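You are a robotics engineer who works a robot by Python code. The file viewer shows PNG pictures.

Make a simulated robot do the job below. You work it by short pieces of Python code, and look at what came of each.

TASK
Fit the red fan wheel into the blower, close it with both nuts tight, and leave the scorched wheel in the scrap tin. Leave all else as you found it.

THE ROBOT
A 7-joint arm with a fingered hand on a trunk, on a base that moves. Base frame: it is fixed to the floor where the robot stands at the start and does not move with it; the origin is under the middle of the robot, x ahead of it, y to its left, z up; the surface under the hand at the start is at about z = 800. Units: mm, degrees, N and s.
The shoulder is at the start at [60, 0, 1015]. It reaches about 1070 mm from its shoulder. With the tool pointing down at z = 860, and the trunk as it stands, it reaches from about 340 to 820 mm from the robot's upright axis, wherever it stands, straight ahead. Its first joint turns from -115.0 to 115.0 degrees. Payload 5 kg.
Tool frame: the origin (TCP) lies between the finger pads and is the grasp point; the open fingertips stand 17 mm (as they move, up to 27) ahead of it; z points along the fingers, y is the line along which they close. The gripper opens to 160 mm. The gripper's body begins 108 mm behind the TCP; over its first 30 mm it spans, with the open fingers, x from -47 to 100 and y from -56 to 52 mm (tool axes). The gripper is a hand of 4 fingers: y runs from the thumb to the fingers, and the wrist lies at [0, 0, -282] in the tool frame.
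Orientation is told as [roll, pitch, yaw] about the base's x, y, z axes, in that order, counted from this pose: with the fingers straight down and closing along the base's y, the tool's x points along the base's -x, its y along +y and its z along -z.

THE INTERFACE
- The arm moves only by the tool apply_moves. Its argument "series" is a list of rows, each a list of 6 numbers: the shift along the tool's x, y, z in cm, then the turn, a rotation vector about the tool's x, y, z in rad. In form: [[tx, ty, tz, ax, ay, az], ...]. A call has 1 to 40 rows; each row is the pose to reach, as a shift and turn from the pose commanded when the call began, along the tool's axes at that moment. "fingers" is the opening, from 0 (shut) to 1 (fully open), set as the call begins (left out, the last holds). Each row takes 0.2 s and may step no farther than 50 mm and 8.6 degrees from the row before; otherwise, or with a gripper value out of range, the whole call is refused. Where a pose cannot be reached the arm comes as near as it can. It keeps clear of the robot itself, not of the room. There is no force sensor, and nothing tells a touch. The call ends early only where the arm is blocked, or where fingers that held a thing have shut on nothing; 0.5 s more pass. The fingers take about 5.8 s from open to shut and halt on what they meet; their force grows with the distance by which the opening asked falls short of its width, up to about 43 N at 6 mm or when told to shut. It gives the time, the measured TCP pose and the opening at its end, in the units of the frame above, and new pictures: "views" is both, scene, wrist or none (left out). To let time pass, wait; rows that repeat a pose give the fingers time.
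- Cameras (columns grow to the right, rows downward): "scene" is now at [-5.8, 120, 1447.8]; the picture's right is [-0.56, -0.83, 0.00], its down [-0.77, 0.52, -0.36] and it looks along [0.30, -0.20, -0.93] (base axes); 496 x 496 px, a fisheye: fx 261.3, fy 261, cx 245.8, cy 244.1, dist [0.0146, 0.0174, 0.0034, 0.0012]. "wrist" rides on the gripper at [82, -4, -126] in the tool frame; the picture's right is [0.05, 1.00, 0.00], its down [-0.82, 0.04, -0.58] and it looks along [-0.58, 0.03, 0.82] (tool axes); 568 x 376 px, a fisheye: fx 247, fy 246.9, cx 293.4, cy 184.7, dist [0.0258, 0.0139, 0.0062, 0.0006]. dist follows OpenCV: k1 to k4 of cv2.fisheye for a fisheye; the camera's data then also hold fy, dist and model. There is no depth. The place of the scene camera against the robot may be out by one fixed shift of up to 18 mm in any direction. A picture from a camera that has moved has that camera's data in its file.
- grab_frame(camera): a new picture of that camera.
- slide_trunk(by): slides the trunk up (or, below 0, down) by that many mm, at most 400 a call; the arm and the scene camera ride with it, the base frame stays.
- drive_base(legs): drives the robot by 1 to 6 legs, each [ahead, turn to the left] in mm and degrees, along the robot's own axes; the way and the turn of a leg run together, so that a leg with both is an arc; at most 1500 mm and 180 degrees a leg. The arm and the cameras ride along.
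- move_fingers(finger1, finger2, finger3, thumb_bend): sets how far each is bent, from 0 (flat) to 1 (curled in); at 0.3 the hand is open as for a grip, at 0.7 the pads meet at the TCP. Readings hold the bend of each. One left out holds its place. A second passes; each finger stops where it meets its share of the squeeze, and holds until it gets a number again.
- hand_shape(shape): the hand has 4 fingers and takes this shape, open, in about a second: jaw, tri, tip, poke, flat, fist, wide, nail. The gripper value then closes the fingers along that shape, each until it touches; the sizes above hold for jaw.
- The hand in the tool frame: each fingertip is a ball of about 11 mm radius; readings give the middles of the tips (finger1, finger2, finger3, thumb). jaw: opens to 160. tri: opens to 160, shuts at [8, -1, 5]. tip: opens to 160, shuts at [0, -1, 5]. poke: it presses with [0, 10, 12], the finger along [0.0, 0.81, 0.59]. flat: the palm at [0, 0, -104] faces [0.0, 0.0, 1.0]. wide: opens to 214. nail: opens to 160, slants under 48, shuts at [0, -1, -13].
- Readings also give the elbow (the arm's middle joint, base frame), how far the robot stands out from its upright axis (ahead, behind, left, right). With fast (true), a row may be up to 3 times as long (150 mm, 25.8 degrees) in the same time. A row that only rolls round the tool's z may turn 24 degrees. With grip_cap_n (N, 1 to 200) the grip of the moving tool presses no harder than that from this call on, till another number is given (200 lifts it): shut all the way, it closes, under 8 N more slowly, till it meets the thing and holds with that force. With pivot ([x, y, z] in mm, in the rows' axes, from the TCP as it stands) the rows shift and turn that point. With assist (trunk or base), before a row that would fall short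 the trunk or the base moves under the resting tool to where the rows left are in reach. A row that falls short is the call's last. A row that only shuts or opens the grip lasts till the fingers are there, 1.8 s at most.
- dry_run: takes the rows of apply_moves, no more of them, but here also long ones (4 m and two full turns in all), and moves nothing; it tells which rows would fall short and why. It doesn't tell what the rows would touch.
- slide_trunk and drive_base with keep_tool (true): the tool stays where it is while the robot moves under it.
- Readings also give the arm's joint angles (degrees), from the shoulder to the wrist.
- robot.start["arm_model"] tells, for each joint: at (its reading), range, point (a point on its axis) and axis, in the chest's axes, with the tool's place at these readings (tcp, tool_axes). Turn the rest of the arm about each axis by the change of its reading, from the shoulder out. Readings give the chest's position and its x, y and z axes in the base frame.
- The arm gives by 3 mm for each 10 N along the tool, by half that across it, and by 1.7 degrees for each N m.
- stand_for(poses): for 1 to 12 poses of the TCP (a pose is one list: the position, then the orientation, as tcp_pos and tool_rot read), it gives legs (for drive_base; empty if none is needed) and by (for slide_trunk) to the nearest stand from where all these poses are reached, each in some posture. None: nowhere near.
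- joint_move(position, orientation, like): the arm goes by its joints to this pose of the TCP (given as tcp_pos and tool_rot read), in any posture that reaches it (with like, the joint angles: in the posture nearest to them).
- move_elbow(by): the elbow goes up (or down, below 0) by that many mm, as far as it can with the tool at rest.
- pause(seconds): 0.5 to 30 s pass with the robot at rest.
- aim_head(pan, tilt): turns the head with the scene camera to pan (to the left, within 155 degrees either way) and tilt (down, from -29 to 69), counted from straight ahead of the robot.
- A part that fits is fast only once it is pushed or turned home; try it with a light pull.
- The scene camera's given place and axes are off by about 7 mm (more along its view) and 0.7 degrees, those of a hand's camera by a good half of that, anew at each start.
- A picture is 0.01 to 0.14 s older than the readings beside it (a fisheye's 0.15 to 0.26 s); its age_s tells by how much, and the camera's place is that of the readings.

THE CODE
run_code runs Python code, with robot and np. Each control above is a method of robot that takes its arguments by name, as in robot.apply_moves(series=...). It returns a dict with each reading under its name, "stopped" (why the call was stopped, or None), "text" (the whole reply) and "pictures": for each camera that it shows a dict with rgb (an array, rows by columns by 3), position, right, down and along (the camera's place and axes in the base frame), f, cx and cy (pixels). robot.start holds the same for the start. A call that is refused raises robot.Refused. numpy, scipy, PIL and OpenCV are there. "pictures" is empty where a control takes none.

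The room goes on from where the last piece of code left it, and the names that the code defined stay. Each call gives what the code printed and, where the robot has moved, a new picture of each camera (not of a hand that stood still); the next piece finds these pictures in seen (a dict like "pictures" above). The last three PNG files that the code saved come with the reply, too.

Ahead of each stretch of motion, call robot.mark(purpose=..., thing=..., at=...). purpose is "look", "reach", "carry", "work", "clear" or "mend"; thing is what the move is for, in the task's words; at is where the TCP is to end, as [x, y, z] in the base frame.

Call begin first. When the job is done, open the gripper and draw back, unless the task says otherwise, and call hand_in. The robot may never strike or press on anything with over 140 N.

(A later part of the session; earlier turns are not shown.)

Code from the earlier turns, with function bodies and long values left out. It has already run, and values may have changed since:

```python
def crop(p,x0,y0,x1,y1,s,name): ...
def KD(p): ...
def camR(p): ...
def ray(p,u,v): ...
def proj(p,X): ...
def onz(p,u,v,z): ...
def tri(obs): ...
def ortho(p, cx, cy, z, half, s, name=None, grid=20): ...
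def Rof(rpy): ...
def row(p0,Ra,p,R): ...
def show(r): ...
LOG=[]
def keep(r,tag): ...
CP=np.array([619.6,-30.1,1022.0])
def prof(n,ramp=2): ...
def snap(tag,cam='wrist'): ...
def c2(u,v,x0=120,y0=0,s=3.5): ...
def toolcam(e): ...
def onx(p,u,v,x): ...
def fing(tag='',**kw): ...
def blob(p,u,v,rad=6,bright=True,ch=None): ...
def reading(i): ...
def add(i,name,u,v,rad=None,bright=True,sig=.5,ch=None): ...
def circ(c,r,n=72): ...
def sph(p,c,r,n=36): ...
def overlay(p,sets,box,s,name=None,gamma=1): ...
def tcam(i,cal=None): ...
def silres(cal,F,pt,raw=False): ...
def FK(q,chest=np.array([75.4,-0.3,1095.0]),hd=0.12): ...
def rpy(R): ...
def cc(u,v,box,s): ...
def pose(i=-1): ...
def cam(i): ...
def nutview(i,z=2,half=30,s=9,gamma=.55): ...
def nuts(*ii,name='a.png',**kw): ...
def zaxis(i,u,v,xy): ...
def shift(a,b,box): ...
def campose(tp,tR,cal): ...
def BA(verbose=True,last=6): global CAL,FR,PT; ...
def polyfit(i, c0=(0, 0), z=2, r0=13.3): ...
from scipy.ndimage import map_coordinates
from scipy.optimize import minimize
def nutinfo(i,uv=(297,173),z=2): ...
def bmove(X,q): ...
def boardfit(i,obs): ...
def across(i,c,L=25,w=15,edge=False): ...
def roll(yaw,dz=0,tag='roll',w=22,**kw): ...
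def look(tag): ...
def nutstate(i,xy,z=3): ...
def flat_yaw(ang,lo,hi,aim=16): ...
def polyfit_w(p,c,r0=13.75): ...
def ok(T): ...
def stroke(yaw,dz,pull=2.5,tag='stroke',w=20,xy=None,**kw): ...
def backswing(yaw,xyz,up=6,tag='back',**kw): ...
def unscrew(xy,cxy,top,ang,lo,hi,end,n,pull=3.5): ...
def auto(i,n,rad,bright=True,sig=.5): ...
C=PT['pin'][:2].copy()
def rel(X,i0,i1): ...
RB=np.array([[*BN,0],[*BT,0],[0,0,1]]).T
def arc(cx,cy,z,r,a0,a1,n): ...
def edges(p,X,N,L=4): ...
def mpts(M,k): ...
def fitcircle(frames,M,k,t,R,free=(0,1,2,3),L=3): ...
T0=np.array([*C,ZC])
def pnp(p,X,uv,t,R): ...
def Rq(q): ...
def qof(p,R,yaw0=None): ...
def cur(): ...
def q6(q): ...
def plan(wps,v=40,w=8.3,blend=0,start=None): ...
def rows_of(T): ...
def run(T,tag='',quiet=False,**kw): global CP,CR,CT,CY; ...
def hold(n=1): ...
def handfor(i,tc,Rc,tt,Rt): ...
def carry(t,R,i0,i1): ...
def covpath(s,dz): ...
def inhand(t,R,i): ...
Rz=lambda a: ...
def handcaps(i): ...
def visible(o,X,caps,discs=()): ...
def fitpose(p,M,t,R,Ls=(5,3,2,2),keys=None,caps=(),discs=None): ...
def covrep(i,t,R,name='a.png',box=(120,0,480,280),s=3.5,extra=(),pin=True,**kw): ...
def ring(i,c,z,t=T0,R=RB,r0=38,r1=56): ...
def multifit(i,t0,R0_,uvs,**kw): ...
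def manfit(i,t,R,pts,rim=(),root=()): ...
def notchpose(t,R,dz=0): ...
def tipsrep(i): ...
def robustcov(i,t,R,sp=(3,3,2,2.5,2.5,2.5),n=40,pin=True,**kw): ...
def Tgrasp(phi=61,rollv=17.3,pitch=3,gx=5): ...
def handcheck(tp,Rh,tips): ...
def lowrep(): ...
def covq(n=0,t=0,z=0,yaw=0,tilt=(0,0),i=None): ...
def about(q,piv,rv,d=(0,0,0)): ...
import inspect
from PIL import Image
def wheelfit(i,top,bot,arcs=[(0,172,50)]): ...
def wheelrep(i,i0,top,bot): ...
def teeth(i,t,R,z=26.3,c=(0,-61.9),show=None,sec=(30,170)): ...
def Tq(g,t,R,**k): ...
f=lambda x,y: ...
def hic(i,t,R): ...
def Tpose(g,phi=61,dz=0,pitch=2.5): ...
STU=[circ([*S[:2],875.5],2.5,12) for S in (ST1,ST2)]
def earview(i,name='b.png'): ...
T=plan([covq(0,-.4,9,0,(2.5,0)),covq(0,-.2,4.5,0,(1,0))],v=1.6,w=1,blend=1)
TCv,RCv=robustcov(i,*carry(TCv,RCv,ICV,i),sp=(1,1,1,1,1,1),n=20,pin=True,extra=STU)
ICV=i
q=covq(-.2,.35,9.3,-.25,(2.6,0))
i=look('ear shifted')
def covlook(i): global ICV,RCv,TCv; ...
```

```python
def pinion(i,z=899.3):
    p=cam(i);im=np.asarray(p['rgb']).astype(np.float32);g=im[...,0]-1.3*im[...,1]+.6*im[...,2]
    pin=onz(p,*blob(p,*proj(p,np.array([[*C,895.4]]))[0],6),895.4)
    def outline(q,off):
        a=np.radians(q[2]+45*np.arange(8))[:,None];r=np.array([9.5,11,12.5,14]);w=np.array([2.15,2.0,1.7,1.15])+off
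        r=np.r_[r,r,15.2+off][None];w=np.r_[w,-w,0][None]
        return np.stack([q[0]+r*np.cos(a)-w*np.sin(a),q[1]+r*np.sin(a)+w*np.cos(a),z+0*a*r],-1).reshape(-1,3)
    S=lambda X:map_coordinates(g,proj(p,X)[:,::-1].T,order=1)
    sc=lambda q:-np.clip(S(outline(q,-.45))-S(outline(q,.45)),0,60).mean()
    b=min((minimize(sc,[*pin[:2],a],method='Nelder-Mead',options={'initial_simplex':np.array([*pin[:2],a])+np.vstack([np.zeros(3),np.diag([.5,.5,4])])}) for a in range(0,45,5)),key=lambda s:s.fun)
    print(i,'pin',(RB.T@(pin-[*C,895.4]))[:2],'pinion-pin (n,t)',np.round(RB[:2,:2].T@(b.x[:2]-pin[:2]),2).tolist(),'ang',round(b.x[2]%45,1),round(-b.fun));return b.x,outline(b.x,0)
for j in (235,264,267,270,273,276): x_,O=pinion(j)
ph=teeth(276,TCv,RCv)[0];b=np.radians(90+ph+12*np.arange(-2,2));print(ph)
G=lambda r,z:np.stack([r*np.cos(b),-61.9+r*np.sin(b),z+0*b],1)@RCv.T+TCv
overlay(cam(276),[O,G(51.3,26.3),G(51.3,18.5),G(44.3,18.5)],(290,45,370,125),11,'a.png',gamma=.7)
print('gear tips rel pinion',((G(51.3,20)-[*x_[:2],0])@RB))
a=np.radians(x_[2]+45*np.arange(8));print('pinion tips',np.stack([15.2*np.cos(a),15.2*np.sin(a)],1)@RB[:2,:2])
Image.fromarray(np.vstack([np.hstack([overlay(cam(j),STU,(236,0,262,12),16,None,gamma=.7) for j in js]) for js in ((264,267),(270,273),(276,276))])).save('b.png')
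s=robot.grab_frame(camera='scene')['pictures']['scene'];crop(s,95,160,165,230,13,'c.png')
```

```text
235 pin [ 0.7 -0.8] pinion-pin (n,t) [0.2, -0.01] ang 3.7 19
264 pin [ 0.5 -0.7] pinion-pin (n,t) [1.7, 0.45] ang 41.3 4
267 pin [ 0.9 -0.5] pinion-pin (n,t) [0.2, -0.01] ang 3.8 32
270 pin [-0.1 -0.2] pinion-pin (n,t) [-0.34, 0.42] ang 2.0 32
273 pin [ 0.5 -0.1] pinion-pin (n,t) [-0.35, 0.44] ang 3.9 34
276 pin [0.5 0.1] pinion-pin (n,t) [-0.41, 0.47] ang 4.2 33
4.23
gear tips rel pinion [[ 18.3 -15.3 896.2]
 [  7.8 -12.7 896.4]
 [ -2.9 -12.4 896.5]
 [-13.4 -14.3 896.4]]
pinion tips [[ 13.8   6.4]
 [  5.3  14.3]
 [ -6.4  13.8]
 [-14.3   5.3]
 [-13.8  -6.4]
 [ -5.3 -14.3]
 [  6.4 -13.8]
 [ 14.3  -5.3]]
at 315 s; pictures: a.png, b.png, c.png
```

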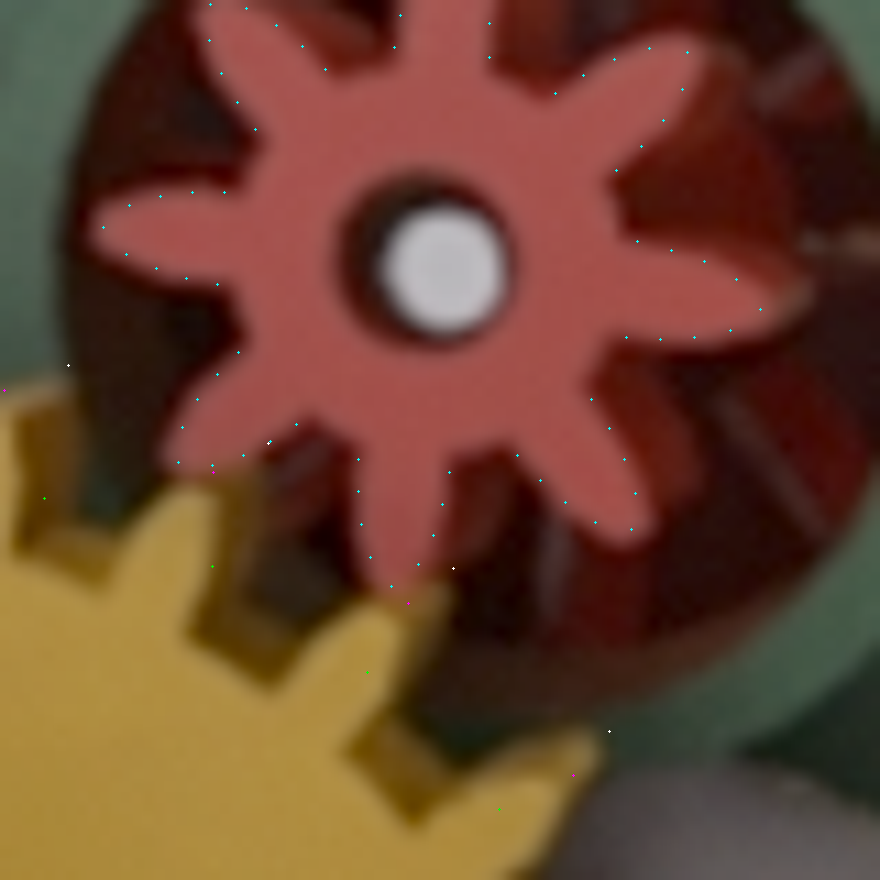

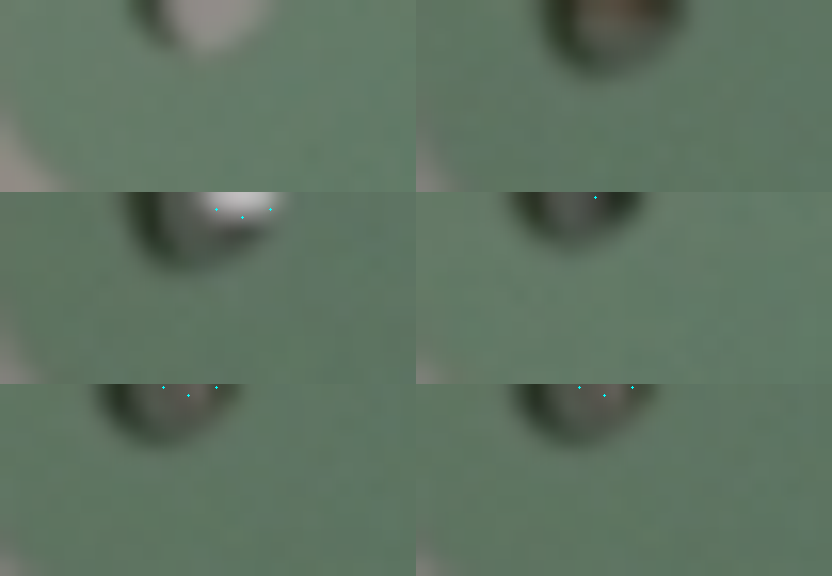

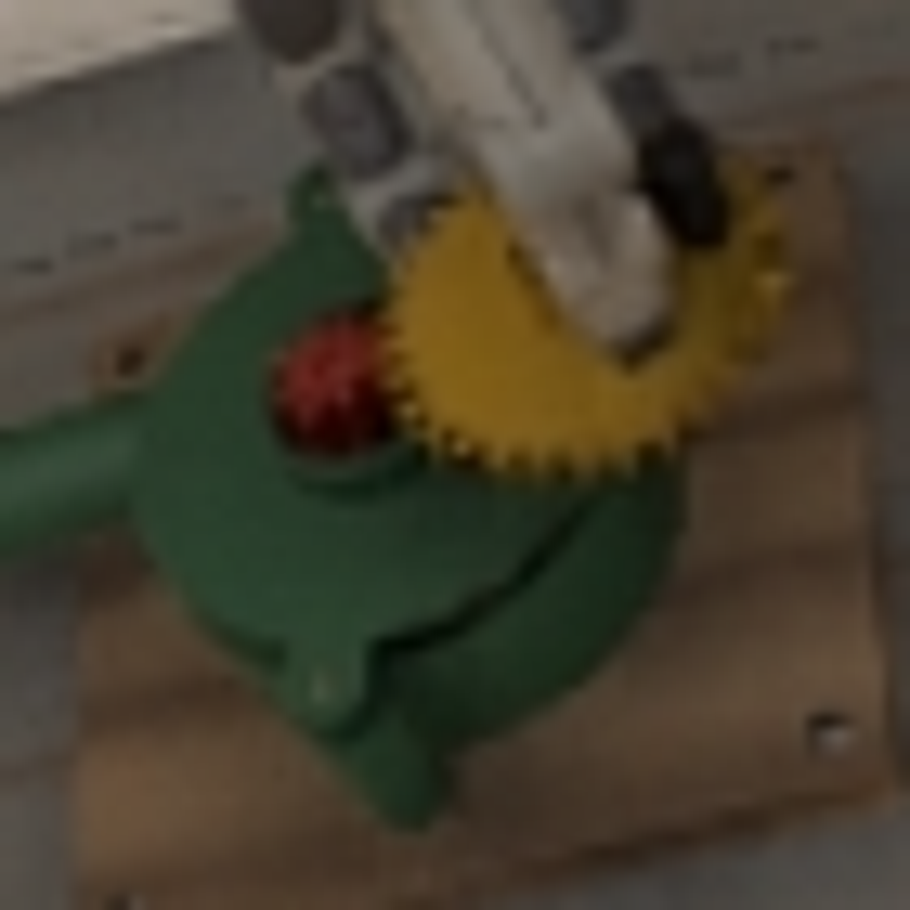

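```python
qn=covq(.8,-.1,9.7,.1,(2.9,.3));d=cur()-qn;print(d)
T=plan([covq(.4,1.0,9.7,-.2,(2.2,0))+d,covq(.4,1.0,5,-.2,(.8,0))+d],v=1.3,w=.7);print(T)
run(ok(T),'lower on studs')
i=look('lower');print(reading(i)['fingertips'],reading(i)['bend']);covlook(i);pinion(i);
```

```text
[-1.1  1.  -0.  -0.4 -0.4 -0.1]
[[641.3 132.1 900.5 -86.8   0.7  22. ]
 [641.1 132.8 900.9 -87.    0.4  21.9]
 [641.1 133.4 900.4 -87.2  -0.1  22. ]
 [641.2 133.7 899.2 -87.3  -0.5  22.2]
 [641.2 133.8 898.4 -87.3  -0.9  22.4]
 [641.3 133.9 898.  -87.4  -1.   22.4]]
277 lower on studs cmd [641.3 133.9 898.  -87.4  -1.   22.4] | None [640.4, 134.8, 897.8] [-22.4, -0.1, -87.5] w 47.5 [[29.9, 31.7, 5.2], [-0.1, 32.4, 3.3], [-30.1, 28.1, 4.2], [0.5, -35.0, 3.7]] j7 -5.7
279 lower
 pose [640.9 134.6 897.5] [-22.39, -0.17, -87.48] -cmd [-0.3  0.7 -0.5]
[[29.9, 31.7, 5.2], [-0.1, 32.4, 3.3], [-30.1, 28.1, 4.2], [0.5, -35.0, 3.7]] [0.6, 0.59, 0.62, 0.58]
score 70.4 of 116
279 cover centre [650.2 197.9 869.8] d(n,t,z) [0.1 1.4 2.5] rot about n,t,z [-0.5 -1.5 -0.1] (0.1, 81)
   ear1 d(n,t,z) [0.1 1.5 0.5]
   ear2 d(n,t,z) [0.1 1.4 4.3]
   head d(n,t,z) [-1.1  1.8  2.9]
hand in cover [ 14.2 -62.7  26.9] phi 66.6 roll 23.6 pitch -0.8
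pin seen at [ 0.6 -0.   0. ]
279 pin [ 0.6 -0. ] pinion-pin (n,t) [0.45, 0.01] ang 19.1 33
at 317 s; pictures: scene, wrist, a.png, b.png
```

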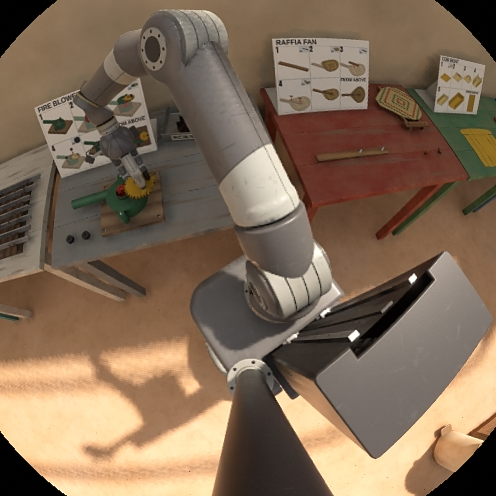

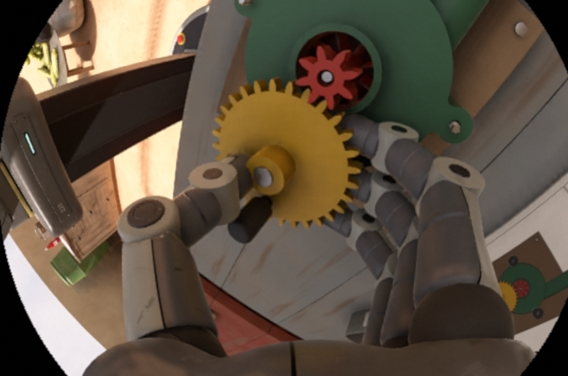

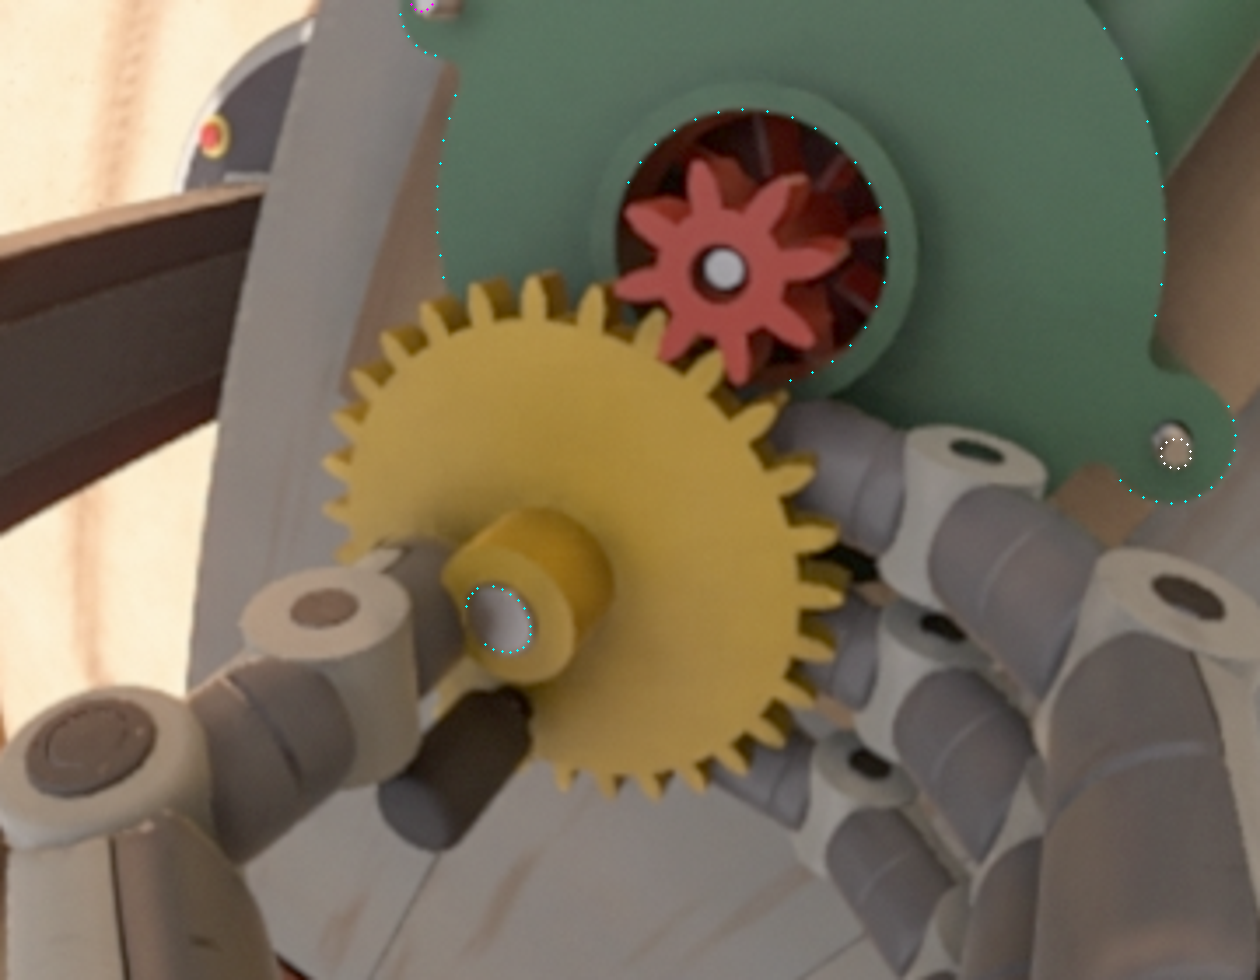

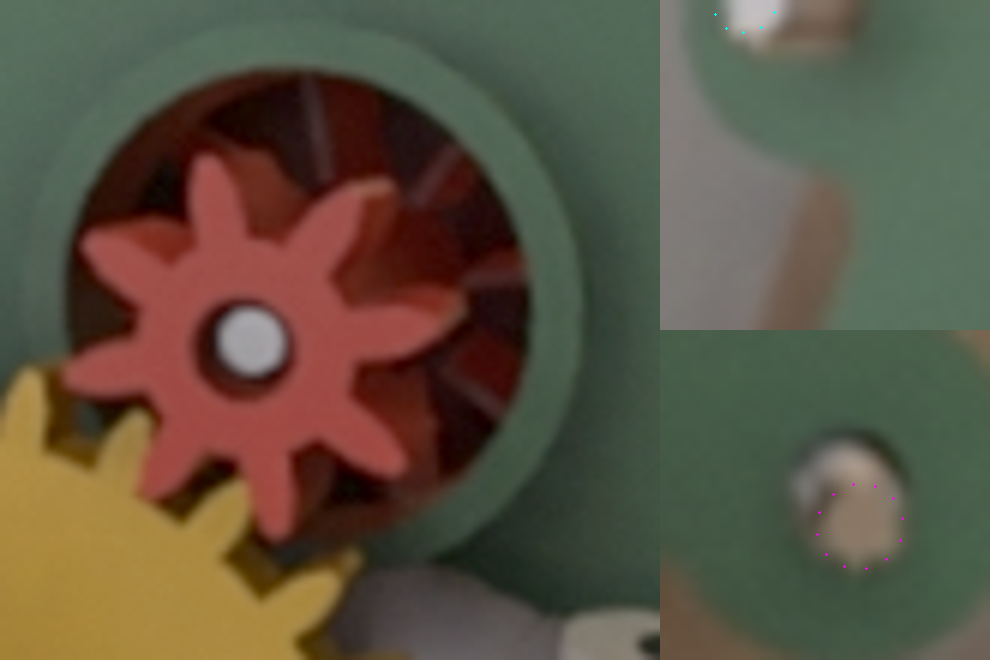

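```python
BIAS=np.array([-.3,.9,.3])
q=covq(.3,.8,-.3);print(q)
run(ok(plan([q],v=2,w=1)),'seat cover')
ts=T0+RB@[.3,.6,0]
gs=np.linspace(.26,.51,8)[1:]
Tc=np.array([Tq(g+.02,ts,RB,phi=np.interp(g,[.26,.51],[66.6,70]),dz=np.interp(g,[.26,.51],[-.5,1.5]),pitch=np.interp(g,[.26,.4],[0,1.5])) for g in gs]);print(Tc)
robot.mark(purpose='clear',thing='blower cover',at=[float(x) for x in (Tc[-1,:3]+[0,0,50]).round(1)])
run(ok(Tc),'release cover',fingers=0.51)
i=look('cover released');print(reading(i)['fingertips'],reading(i)['bend'])
TCv,RCv=robustcov(i,ts,RB,sp=(1,1,1,1,1,1),n=20,pin=True,extra=STU);ICV=i;tipsrep(i)
```

```text
[641.9 132.6 893.6 -87.2  -0.3  23.6]
280 seat cover cmd [641.9 132.6 893.6 -87.2  -0.3  23.6] | None [641.4, 133.0, 894.5] [-23.6, 0.7, -87.4] w 47.6 [[29.9, 31.7, 5.2], [-0.1, 32.4, 3.3], [-30.1, 28.1, 4.2], [0.5, -35.0, 3.7]] j7 -7.2
[[644.7 133.8 896.9 -87.6  -1.2  19.4]
 [647.5 133.7 896.8 -88.1  -1.4  18.6]
 [647.8 133.6 897.8 -88.6  -1.6  18.1]
 [647.8 133.4 899.  -89.   -1.8  17.8]
 [647.8 133.2 900.1 -89.5  -1.6  17.5]
 [647.8 133.1 901.2 -90.   -1.5  17.3]
 [647.8 132.9 901.4 -90.5  -1.3  17.3]]
281 release cover cmd [647.8 132.9 901.4 -90.5  -1.3  17.3] | None [647.8, 133.6, 902.1] [-17.2, -1.6, -90.4] w 83.0 [[29.4, 54.8, 6.2], [-0.1, 51.2, 7.1], [-30.3, 50.4, 5.9], [0.8, -53.7, 3.8]] j7 0.6
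283 cover released
 pose [648.  133.8 901.7] [-17.42, -1.54, -90.29] -cmd [0.2 0.9 0.3]
[[29.6, 51.8, 6.3], [-0.5, 50.7, 6.4], [-30.3, 50.4, 5.9], [0.8, -53.7, 3.8]] [0.49, 0.5, 0.5, 0.5]
score 81.1 of 116
283 cover centre [651.3 196.  867. ] d(n,t,z) [ 1.7  0.1 -0.3] rot about n,t,z [-0.3  0.1  0.2] (0.1, 87)
   ear1 d(n,t,z) [ 1.7 -0.2 -0.3]
   ear2 d(n,t,z) [ 1.7  0.3 -0.4]
   head d(n,t,z) [2.  0.3 0. ]
  tip 0 cover frame [ 53.2 -16.   12.4] r collar 55.4 r gear 70.2
  tip 1 cover frame [ 62.5 -44.7  13.3] r collar 76.4 r gear 64.8
  tip 2 cover frame [ 72.5 -72.7  14.5] r collar 102.2 r gear 73.3
  tip 3 cover frame [-31.2 -76.6  46.7] r collar 82.1 r gear 34.5
at 320 s; pictures: scene, wrist, a.png
```

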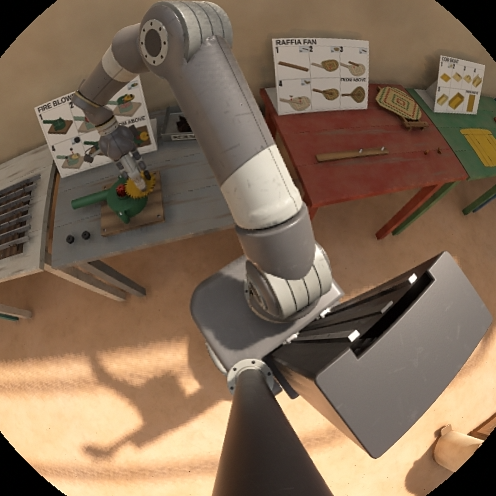

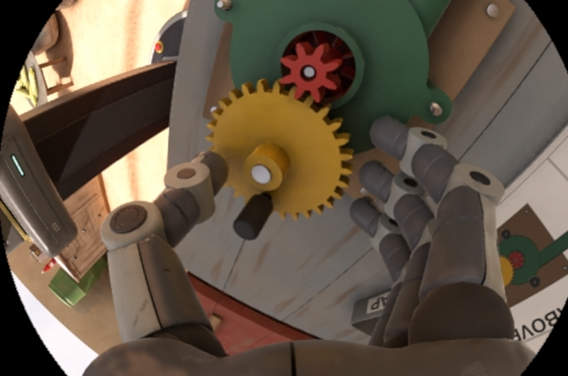

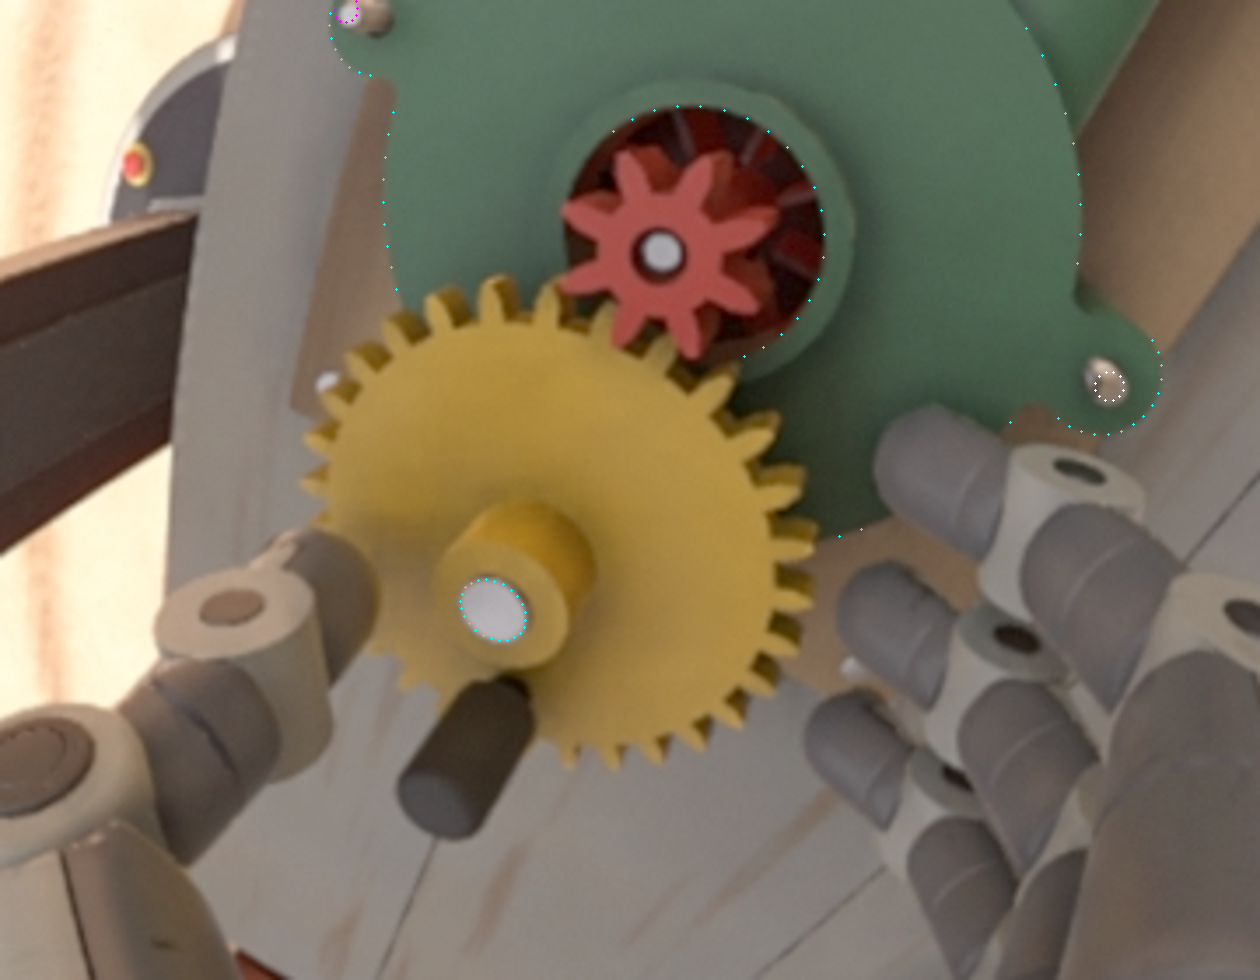

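```python
for j in range(0,125):
    r=reading(j)
    if LOG[j].get('tag') not in ('settle',) and r.get('tcp_pos'): print(j,LOG[j].get('tag'),r['time'],r['tcp_pos'],r['tool_rot'][2],r['fingertips'][1],r['fingertips'][3],r['joint angles'][6],'W' if 'wrist' in LOG[j] else '')
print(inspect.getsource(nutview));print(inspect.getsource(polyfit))
```

```text
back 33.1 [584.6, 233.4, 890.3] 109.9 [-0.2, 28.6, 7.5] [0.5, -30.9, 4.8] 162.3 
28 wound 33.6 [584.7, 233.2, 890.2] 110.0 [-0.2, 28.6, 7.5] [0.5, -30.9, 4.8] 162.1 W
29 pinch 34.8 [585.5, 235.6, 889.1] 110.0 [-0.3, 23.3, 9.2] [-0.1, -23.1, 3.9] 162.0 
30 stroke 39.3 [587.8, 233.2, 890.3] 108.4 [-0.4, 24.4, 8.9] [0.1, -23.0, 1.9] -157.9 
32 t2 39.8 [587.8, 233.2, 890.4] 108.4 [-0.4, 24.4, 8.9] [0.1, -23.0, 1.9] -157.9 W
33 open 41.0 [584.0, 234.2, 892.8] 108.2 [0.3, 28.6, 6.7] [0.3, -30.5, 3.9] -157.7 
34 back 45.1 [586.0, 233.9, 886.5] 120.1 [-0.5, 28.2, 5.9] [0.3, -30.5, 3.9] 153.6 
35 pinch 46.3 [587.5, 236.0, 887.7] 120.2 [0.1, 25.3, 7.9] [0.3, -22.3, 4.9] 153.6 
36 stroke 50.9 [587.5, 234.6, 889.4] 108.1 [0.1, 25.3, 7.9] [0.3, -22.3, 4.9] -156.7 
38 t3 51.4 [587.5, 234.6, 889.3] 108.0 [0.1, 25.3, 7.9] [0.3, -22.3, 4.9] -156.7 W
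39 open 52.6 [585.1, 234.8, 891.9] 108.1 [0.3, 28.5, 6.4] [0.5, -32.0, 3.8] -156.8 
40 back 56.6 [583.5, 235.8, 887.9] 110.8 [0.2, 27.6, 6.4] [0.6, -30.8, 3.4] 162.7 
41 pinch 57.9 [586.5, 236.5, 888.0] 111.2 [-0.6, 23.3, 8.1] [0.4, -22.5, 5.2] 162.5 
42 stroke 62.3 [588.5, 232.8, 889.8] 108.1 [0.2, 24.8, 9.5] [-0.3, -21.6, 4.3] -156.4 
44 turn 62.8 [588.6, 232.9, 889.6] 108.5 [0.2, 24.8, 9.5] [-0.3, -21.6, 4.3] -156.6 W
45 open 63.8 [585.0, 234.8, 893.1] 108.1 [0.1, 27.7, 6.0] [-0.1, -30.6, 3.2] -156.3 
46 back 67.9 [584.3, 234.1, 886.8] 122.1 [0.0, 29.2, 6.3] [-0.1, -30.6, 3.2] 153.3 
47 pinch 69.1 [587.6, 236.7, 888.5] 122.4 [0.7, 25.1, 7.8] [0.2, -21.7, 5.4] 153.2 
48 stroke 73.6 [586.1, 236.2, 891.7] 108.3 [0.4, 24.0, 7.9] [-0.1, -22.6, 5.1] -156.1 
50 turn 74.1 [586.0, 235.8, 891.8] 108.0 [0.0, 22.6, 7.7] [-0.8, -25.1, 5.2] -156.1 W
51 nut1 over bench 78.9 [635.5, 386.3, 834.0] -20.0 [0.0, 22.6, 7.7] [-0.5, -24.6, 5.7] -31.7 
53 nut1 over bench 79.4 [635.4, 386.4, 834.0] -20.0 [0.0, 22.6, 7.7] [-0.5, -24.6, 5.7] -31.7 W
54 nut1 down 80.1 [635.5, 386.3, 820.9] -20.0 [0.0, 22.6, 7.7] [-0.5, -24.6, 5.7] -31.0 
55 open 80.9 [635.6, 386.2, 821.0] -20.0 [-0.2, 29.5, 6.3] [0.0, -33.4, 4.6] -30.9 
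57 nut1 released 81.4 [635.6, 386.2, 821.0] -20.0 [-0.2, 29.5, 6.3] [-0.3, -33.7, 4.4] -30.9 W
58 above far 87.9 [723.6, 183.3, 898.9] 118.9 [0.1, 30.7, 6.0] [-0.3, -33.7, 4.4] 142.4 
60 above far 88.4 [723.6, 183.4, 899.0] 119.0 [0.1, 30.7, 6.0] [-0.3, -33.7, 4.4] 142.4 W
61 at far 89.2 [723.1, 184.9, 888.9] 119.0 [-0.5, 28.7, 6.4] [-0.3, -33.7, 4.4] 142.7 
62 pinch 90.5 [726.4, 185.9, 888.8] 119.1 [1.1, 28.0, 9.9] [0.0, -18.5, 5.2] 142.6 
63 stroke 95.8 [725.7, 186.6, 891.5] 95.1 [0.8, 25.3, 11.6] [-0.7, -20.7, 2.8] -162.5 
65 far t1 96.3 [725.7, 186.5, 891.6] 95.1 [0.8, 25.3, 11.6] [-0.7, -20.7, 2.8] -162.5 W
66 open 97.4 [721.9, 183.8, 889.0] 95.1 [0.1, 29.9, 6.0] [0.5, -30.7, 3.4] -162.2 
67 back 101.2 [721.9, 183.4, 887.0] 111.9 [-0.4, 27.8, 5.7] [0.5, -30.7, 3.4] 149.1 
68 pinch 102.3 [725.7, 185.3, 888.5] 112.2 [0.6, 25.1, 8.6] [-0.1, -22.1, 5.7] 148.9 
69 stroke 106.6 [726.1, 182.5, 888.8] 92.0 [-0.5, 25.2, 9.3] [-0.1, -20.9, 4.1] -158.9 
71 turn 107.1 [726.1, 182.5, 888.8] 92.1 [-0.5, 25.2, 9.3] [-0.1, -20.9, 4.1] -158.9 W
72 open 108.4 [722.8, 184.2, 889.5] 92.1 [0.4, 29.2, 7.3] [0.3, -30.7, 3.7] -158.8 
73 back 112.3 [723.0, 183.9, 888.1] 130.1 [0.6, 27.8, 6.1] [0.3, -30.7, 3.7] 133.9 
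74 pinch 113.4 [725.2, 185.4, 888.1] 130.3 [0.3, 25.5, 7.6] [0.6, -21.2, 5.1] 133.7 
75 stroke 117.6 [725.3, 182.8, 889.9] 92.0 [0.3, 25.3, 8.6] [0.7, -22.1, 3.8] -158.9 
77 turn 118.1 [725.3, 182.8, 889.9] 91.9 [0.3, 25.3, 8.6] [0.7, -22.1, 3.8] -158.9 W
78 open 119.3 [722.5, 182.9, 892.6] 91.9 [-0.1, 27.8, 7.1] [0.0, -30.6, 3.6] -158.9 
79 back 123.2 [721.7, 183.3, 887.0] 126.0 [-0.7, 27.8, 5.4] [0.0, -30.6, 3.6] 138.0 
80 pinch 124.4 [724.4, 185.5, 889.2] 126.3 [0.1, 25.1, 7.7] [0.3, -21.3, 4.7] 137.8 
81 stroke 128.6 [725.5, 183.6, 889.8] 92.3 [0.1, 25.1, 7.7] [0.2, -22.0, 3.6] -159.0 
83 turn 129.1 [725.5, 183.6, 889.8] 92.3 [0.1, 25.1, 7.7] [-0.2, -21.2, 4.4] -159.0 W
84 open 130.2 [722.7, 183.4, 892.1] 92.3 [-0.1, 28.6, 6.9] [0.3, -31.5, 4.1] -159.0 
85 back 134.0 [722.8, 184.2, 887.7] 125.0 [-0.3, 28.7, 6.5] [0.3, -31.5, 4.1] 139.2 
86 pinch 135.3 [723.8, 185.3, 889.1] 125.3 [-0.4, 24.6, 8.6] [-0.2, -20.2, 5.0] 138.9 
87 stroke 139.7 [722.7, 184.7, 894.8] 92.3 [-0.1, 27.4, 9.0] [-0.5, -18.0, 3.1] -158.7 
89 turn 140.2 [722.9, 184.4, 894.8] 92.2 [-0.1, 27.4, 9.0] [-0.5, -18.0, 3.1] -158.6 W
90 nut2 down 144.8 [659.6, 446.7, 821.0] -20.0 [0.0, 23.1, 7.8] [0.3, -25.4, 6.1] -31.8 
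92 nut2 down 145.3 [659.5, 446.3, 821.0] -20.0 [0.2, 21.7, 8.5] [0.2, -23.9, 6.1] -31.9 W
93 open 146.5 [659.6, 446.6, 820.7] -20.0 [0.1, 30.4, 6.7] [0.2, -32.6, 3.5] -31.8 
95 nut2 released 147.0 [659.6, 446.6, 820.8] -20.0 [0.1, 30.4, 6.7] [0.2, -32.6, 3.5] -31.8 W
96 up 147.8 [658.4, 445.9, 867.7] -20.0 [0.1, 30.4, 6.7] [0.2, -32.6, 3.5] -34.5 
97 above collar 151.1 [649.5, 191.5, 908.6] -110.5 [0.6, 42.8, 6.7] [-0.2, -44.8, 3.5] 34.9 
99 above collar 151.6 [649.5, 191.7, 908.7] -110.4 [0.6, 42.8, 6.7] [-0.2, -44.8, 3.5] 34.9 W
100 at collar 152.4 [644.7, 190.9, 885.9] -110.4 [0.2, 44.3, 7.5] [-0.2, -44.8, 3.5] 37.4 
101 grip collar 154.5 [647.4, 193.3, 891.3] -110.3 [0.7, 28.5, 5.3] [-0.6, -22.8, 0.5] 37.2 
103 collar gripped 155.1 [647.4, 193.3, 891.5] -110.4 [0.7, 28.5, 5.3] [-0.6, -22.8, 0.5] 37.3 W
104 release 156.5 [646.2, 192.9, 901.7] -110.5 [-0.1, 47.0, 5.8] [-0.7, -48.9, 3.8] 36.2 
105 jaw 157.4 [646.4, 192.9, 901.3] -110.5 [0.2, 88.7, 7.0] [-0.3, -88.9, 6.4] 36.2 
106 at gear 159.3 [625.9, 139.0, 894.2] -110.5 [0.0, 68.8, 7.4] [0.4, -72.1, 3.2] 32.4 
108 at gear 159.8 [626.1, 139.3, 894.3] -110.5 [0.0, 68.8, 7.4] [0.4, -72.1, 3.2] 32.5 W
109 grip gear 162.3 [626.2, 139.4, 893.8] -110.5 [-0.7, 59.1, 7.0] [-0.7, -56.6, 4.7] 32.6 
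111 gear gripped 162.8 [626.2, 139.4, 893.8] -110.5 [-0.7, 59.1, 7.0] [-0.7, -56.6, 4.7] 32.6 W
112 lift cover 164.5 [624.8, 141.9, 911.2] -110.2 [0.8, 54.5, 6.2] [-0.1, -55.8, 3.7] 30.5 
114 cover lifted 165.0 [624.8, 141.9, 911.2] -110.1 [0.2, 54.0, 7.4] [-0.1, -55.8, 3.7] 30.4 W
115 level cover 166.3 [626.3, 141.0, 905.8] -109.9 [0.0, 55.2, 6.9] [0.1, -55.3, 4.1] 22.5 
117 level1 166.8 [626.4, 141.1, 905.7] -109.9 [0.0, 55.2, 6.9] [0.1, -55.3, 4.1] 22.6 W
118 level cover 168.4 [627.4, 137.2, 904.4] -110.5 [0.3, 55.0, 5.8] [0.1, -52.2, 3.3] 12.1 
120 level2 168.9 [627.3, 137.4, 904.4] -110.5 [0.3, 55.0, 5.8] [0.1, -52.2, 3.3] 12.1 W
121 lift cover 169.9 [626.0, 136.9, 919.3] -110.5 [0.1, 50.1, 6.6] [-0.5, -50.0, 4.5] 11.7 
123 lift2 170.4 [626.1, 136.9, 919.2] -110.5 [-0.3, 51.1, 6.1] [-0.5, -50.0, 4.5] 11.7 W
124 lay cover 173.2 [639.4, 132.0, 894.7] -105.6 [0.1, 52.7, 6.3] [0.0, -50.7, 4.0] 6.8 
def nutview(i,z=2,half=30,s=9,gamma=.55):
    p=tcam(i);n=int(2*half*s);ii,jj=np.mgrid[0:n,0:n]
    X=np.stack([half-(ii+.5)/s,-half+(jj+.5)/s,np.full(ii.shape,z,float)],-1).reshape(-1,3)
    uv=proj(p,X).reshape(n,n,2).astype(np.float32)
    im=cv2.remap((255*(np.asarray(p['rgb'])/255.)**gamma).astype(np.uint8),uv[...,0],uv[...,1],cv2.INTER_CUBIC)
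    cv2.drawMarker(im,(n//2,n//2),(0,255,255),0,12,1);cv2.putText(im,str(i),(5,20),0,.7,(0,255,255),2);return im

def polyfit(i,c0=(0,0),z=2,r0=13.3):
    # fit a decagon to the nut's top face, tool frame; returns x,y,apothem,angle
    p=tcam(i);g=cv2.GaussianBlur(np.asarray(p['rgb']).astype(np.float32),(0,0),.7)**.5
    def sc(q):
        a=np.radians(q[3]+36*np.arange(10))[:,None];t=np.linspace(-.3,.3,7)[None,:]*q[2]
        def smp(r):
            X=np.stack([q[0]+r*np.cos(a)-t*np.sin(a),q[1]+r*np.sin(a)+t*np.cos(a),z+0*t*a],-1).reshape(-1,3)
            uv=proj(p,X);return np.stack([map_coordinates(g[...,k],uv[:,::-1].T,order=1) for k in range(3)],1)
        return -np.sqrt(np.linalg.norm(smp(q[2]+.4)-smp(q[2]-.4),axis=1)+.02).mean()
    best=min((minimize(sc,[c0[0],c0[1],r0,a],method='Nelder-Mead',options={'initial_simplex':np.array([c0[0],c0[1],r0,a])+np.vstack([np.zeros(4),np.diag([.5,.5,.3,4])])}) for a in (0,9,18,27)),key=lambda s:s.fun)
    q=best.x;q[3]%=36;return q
at 320 s; pictures: none, as the robot has not moved
```

```python
for j in range(8,28):
    r=reading(j)
    if LOG[j].get('tag') not in ('settle',) and r.get('tcp_pos'): print(j,LOG[j].get('tag'),r['time'],r['tcp_pos'],r['tool_rot'],r['fingertips'],r['joint angles'][6],'W' if 'wrist' in LOG[j] else '')
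js=[j for j in (44,50,53,57,89,92,95,60)]
Image.fromarray(np.vstack([np.hstack([overlay(cam(j),[],(245,120,355,215),4,None,gamma=.5) for j in q]) for q in (js[:4],js[4:])])).save('a.png')
Image.fromarray(np.vstack([np.hstack([cam(j)['rgb'] for j in q]) for q in ((50,53),(60,95))])).save('b.png')
```

```text
8 at near 14.4 [584.4, 236.5, 885.2] [0.2, -0.1, 115.4] [[29.6, 6.6, 4.0], [-0.1, 39.0, 5.8], [-29.8, 6.7, 4.2], [0.5, -41.5, 4.2]] 156.4 W
9 centre 15.1 [585.9, 235.1, 885.3] [-0.4, -0.1, 115.1] [[29.6, 6.6, 4.0], [-0.1, 39.0, 5.8], [-29.8, 6.7, 4.2], [0.0, -38.9, 4.5]] 156.5 
10 pinch 16.0 [585.6, 234.9, 887.2] [-0.5, 0.1, 114.9] [[29.6, 6.6, 4.0], [-0.2, 23.1, 7.8], [-29.8, 6.7, 4.2], [0.2, -23.6, 5.6]] 156.8 
11 pinched 16.0 [585.6, 234.9, 887.2] [-0.5, 0.1, 114.9] [[29.6, 6.6, 4.0], [-0.2, 23.1, 7.8], [-29.8, 6.7, 4.2], [0.2, -23.6, 5.6]] 156.8 W
12 turn1a 19.9 [583.9, 229.6, 888.5] [0.2, -0.4, -120.2] [[29.6, 6.6, 4.0], [0.1, 21.2, 8.9], [-29.8, 6.7, 4.2], [-1.0, -23.9, 6.9]] 46.8 
13 t1a 19.9 [583.9, 229.6, 888.5] [0.2, -0.4, -120.2] [[29.6, 6.6, 4.0], [0.1, 21.2, 8.9], [-29.8, 6.7, 4.2], [-1.0, -23.9, 6.9]] 46.8 W
14 open 21.1 [587.7, 234.4, 890.1] [0.5, 0.2, -120.0] [[29.6, 6.6, 4.0], [0.3, 33.0, 11.8], [-29.8, 6.7, 4.2], [-0.1, -40.5, 5.8]] 46.9 
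15 opened 21.1 [587.7, 234.4, 890.1] [0.5, 0.2, -120.0] [[29.6, 6.6, 4.0], [0.3, 33.0, 11.8], [-29.8, 6.7, 4.2], [-0.1, -40.5, 5.8]] 46.9 W
16 centre 21.6 [588.6, 232.0, 889.0] [0.4, 0.1, -119.9] [[29.6, 6.6, 4.0], [0.1, 29.0, 10.4], [-29.8, 6.7, 4.2], [-0.1, -40.5, 5.8]] 46.4 
17 pinch 22.9 [584.5, 234.6, 888.0] [0.1, 0.0, -120.0] [[29.6, 6.6, 4.0], [-0.2, 24.4, 9.0], [-29.8, 6.7, 4.2], [-0.5, -23.7, 6.3]] 46.4 
18 pinched 22.9 [584.5, 234.6, 888.0] [0.1, 0.0, -120.0] [[29.6, 6.6, 4.0], [-0.2, 24.4, 9.0], [-29.8, 6.7, 4.2], [-0.5, -23.7, 6.3]] 46.4 W
19 turn1b 25.0 [582.7, 232.9, 888.8] [0.0, -0.3, -66.3] [[29.6, 6.6, 4.0], [0.2, 26.3, 8.8], [-29.8, 6.7, 4.2], [0.0, -21.1, 5.1]] -1.1 
20 t1b 25.0 [582.7, 232.9, 888.8] [0.0, -0.3, -66.3] [[29.6, 6.6, 4.0], [0.2, 26.3, 8.8], [-29.8, 6.7, 4.2], [0.0, -21.1, 5.1]] -1.1 W
21 roll 27.3 [589.8, 233.1, 889.0] [-0.4, 0.0, 104.9] [[29.6, 6.6, 4.0], [-0.3, 24.3, 9.0], [-29.8, 6.7, 4.2], [0.8, -20.8, 6.3]] -154.9 
22 t1c 27.3 [589.8, 233.1, 889.0] [-0.4, 0.0, 104.9] [[29.6, 6.6, 4.0], [-0.3, 24.3, 9.0], [-29.8, 6.7, 4.2], [0.8, -20.8, 6.3]] -154.9 W
23 pull 27.7 [589.7, 232.9, 889.2] [-0.3, 0.2, 105.0] [[29.6, 6.6, 4.0], [-0.3, 24.3, 9.0], [-29.8, 6.7, 4.2], [0.8, -20.8, 6.3]] -155.0 
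24 pull 27.7 [589.7, 232.9, 889.2] [-0.3, 0.2, 105.0] [[29.6, 6.6, 4.0], [-0.3, 24.3, 9.0], [-29.8, 6.7, 4.2], [0.8, -20.8, 6.3]] -155.0 W
25 open 29.0 [584.6, 234.6, 892.8] [-0.2, 0.1, 105.0] [[29.6, 6.6, 4.0], [0.6, 29.1, 8.0], [-29.8, 6.7, 4.2], [-0.1, -31.7, 3.6]] -155.1 
26 back 33.1 [584.6, 233.4, 890.3] [-0.1, -0.1, 109.9] [[29.6, 6.6, 4.0], [-0.2, 28.6, 7.5], [-29.8, 6.7, 4.2], [0.5, -30.9, 4.8]] 162.3
at 320 s; pictures: a.png, b.png
```

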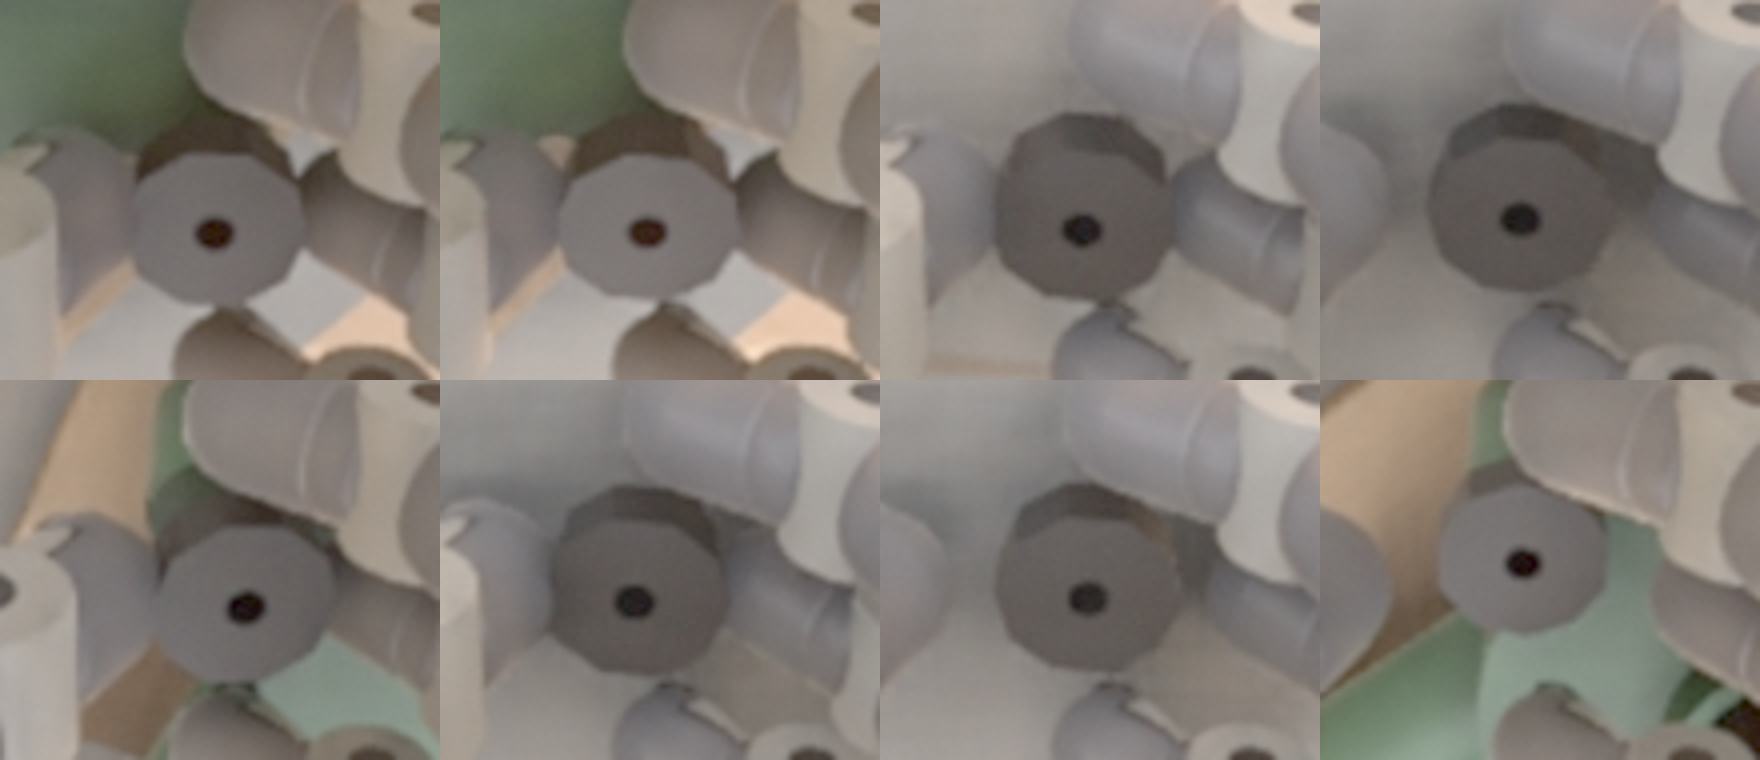

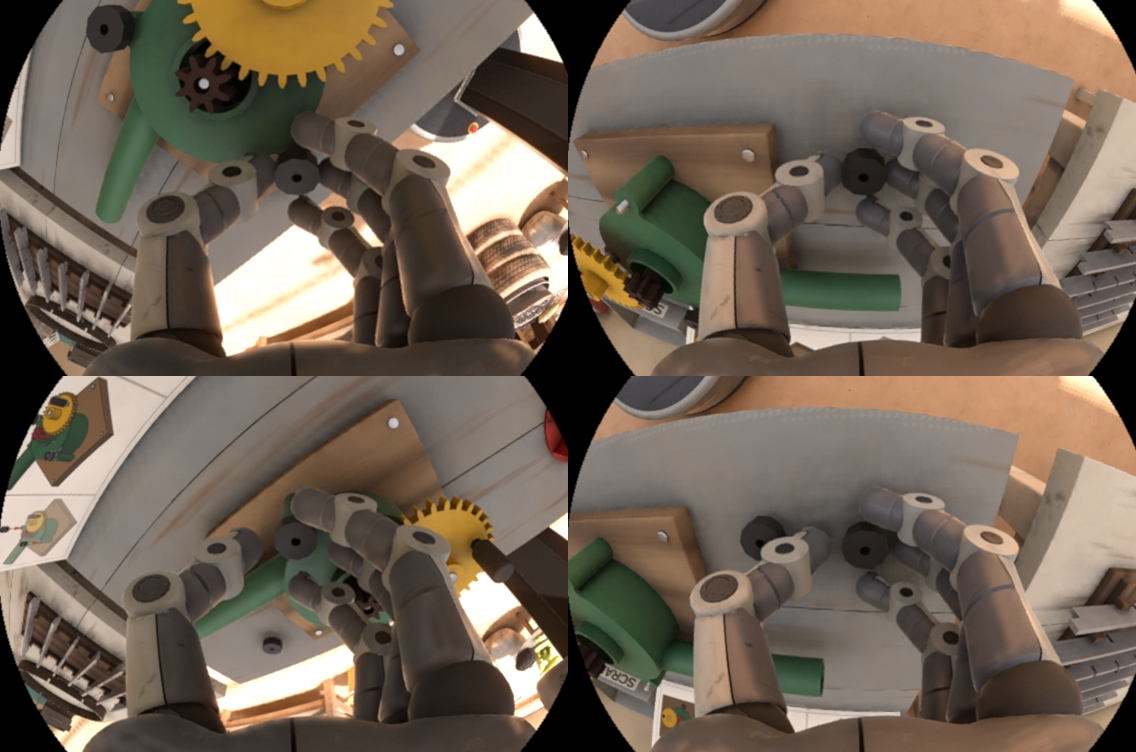

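```python
def qt(x,y,z,yaw,a=3.): return np.array([x,y,z,yaw,a*np.cos(np.radians(yaw)),a*np.sin(np.radians(yaw))])
N1=np.array([635.7,385.3]);N2=np.array([660.8,447.1])
q=cur();robot.mark(purpose='clear',thing='blower cover',at=[649,133,945])
run(ok(plan([q+[1,-.3,20,0,0,0],q+[1.5,2,48,2,0,-3]],v=20,blend=8)),'up')
robot.mark(purpose='reach',thing='first nut',at=[635.7,385.3,820])
qe=qt(636.3,384.3,838,13.2)
T=plan([[646,200,955,-62,0,9],[638,350,900,0,2.5,1],qe],v=32,blend=45)
run(ok(T),'over nut1',fingers=0.24,grip_cap_n=10)
fing('tuck',finger1=0.72,finger3=0.72);snap('over nut1');i=len(LOG)-1;print(pose(i)[0]-CP)
uv=blob(cam(i),*proj(cam(i),np.array([[*N1,817.3]]))[0],8,False);X=onz(cam(i),*uv,817.3);print(X,polyfit_w(cam(i),X))
overlay(cam(i),[circ(X,14,30)],(230,90,370,220),7,'a.png',gamma=.5)
```

```text
284 up cmd [649.3 134.9 949.4 -88.5  -1.3  14.3] | None [647.4, 135.0, 949.0] [-14.4, -1.0, -88.4] w 81.8 [[30.3, 51.4, 5.9], [-0.5, 50.7, 6.4], [-30.3, 50.4, 5.9], [0.8, -53.7, 3.8]] j7 -2.2
285 over nut1 cmd [636.3 384.3 838.   13.2   2.9   0.7] | None [634.0, 385.8, 840.1] [3.0, 0.2, 13.5] w 38.7 [[29.8, 29.6, 6.1], [0.2, 30.3, 6.3], [-30.0, 30.1, 6.0], [0.7, -32.1, 3.4]] j7 -59.4
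286 tuck | None [634.0, 385.7, 840.2] [3.3, 0.1, 13.2] w 42.5 [0.67, 0.61, 0.66, 0.6] [[29.6, 17.3, 5.9], [0.2, 30.3, 6.3], [-30.1, 17.8, 5.7], [0.7, -32.1, 3.4]]
287 over nut1
[-1.3  1.4  1.5]
[635.7 385.7 817.3] [635.5 385.7  13.7  13.2]
at 326 s; pictures: scene, wrist, a.png
```

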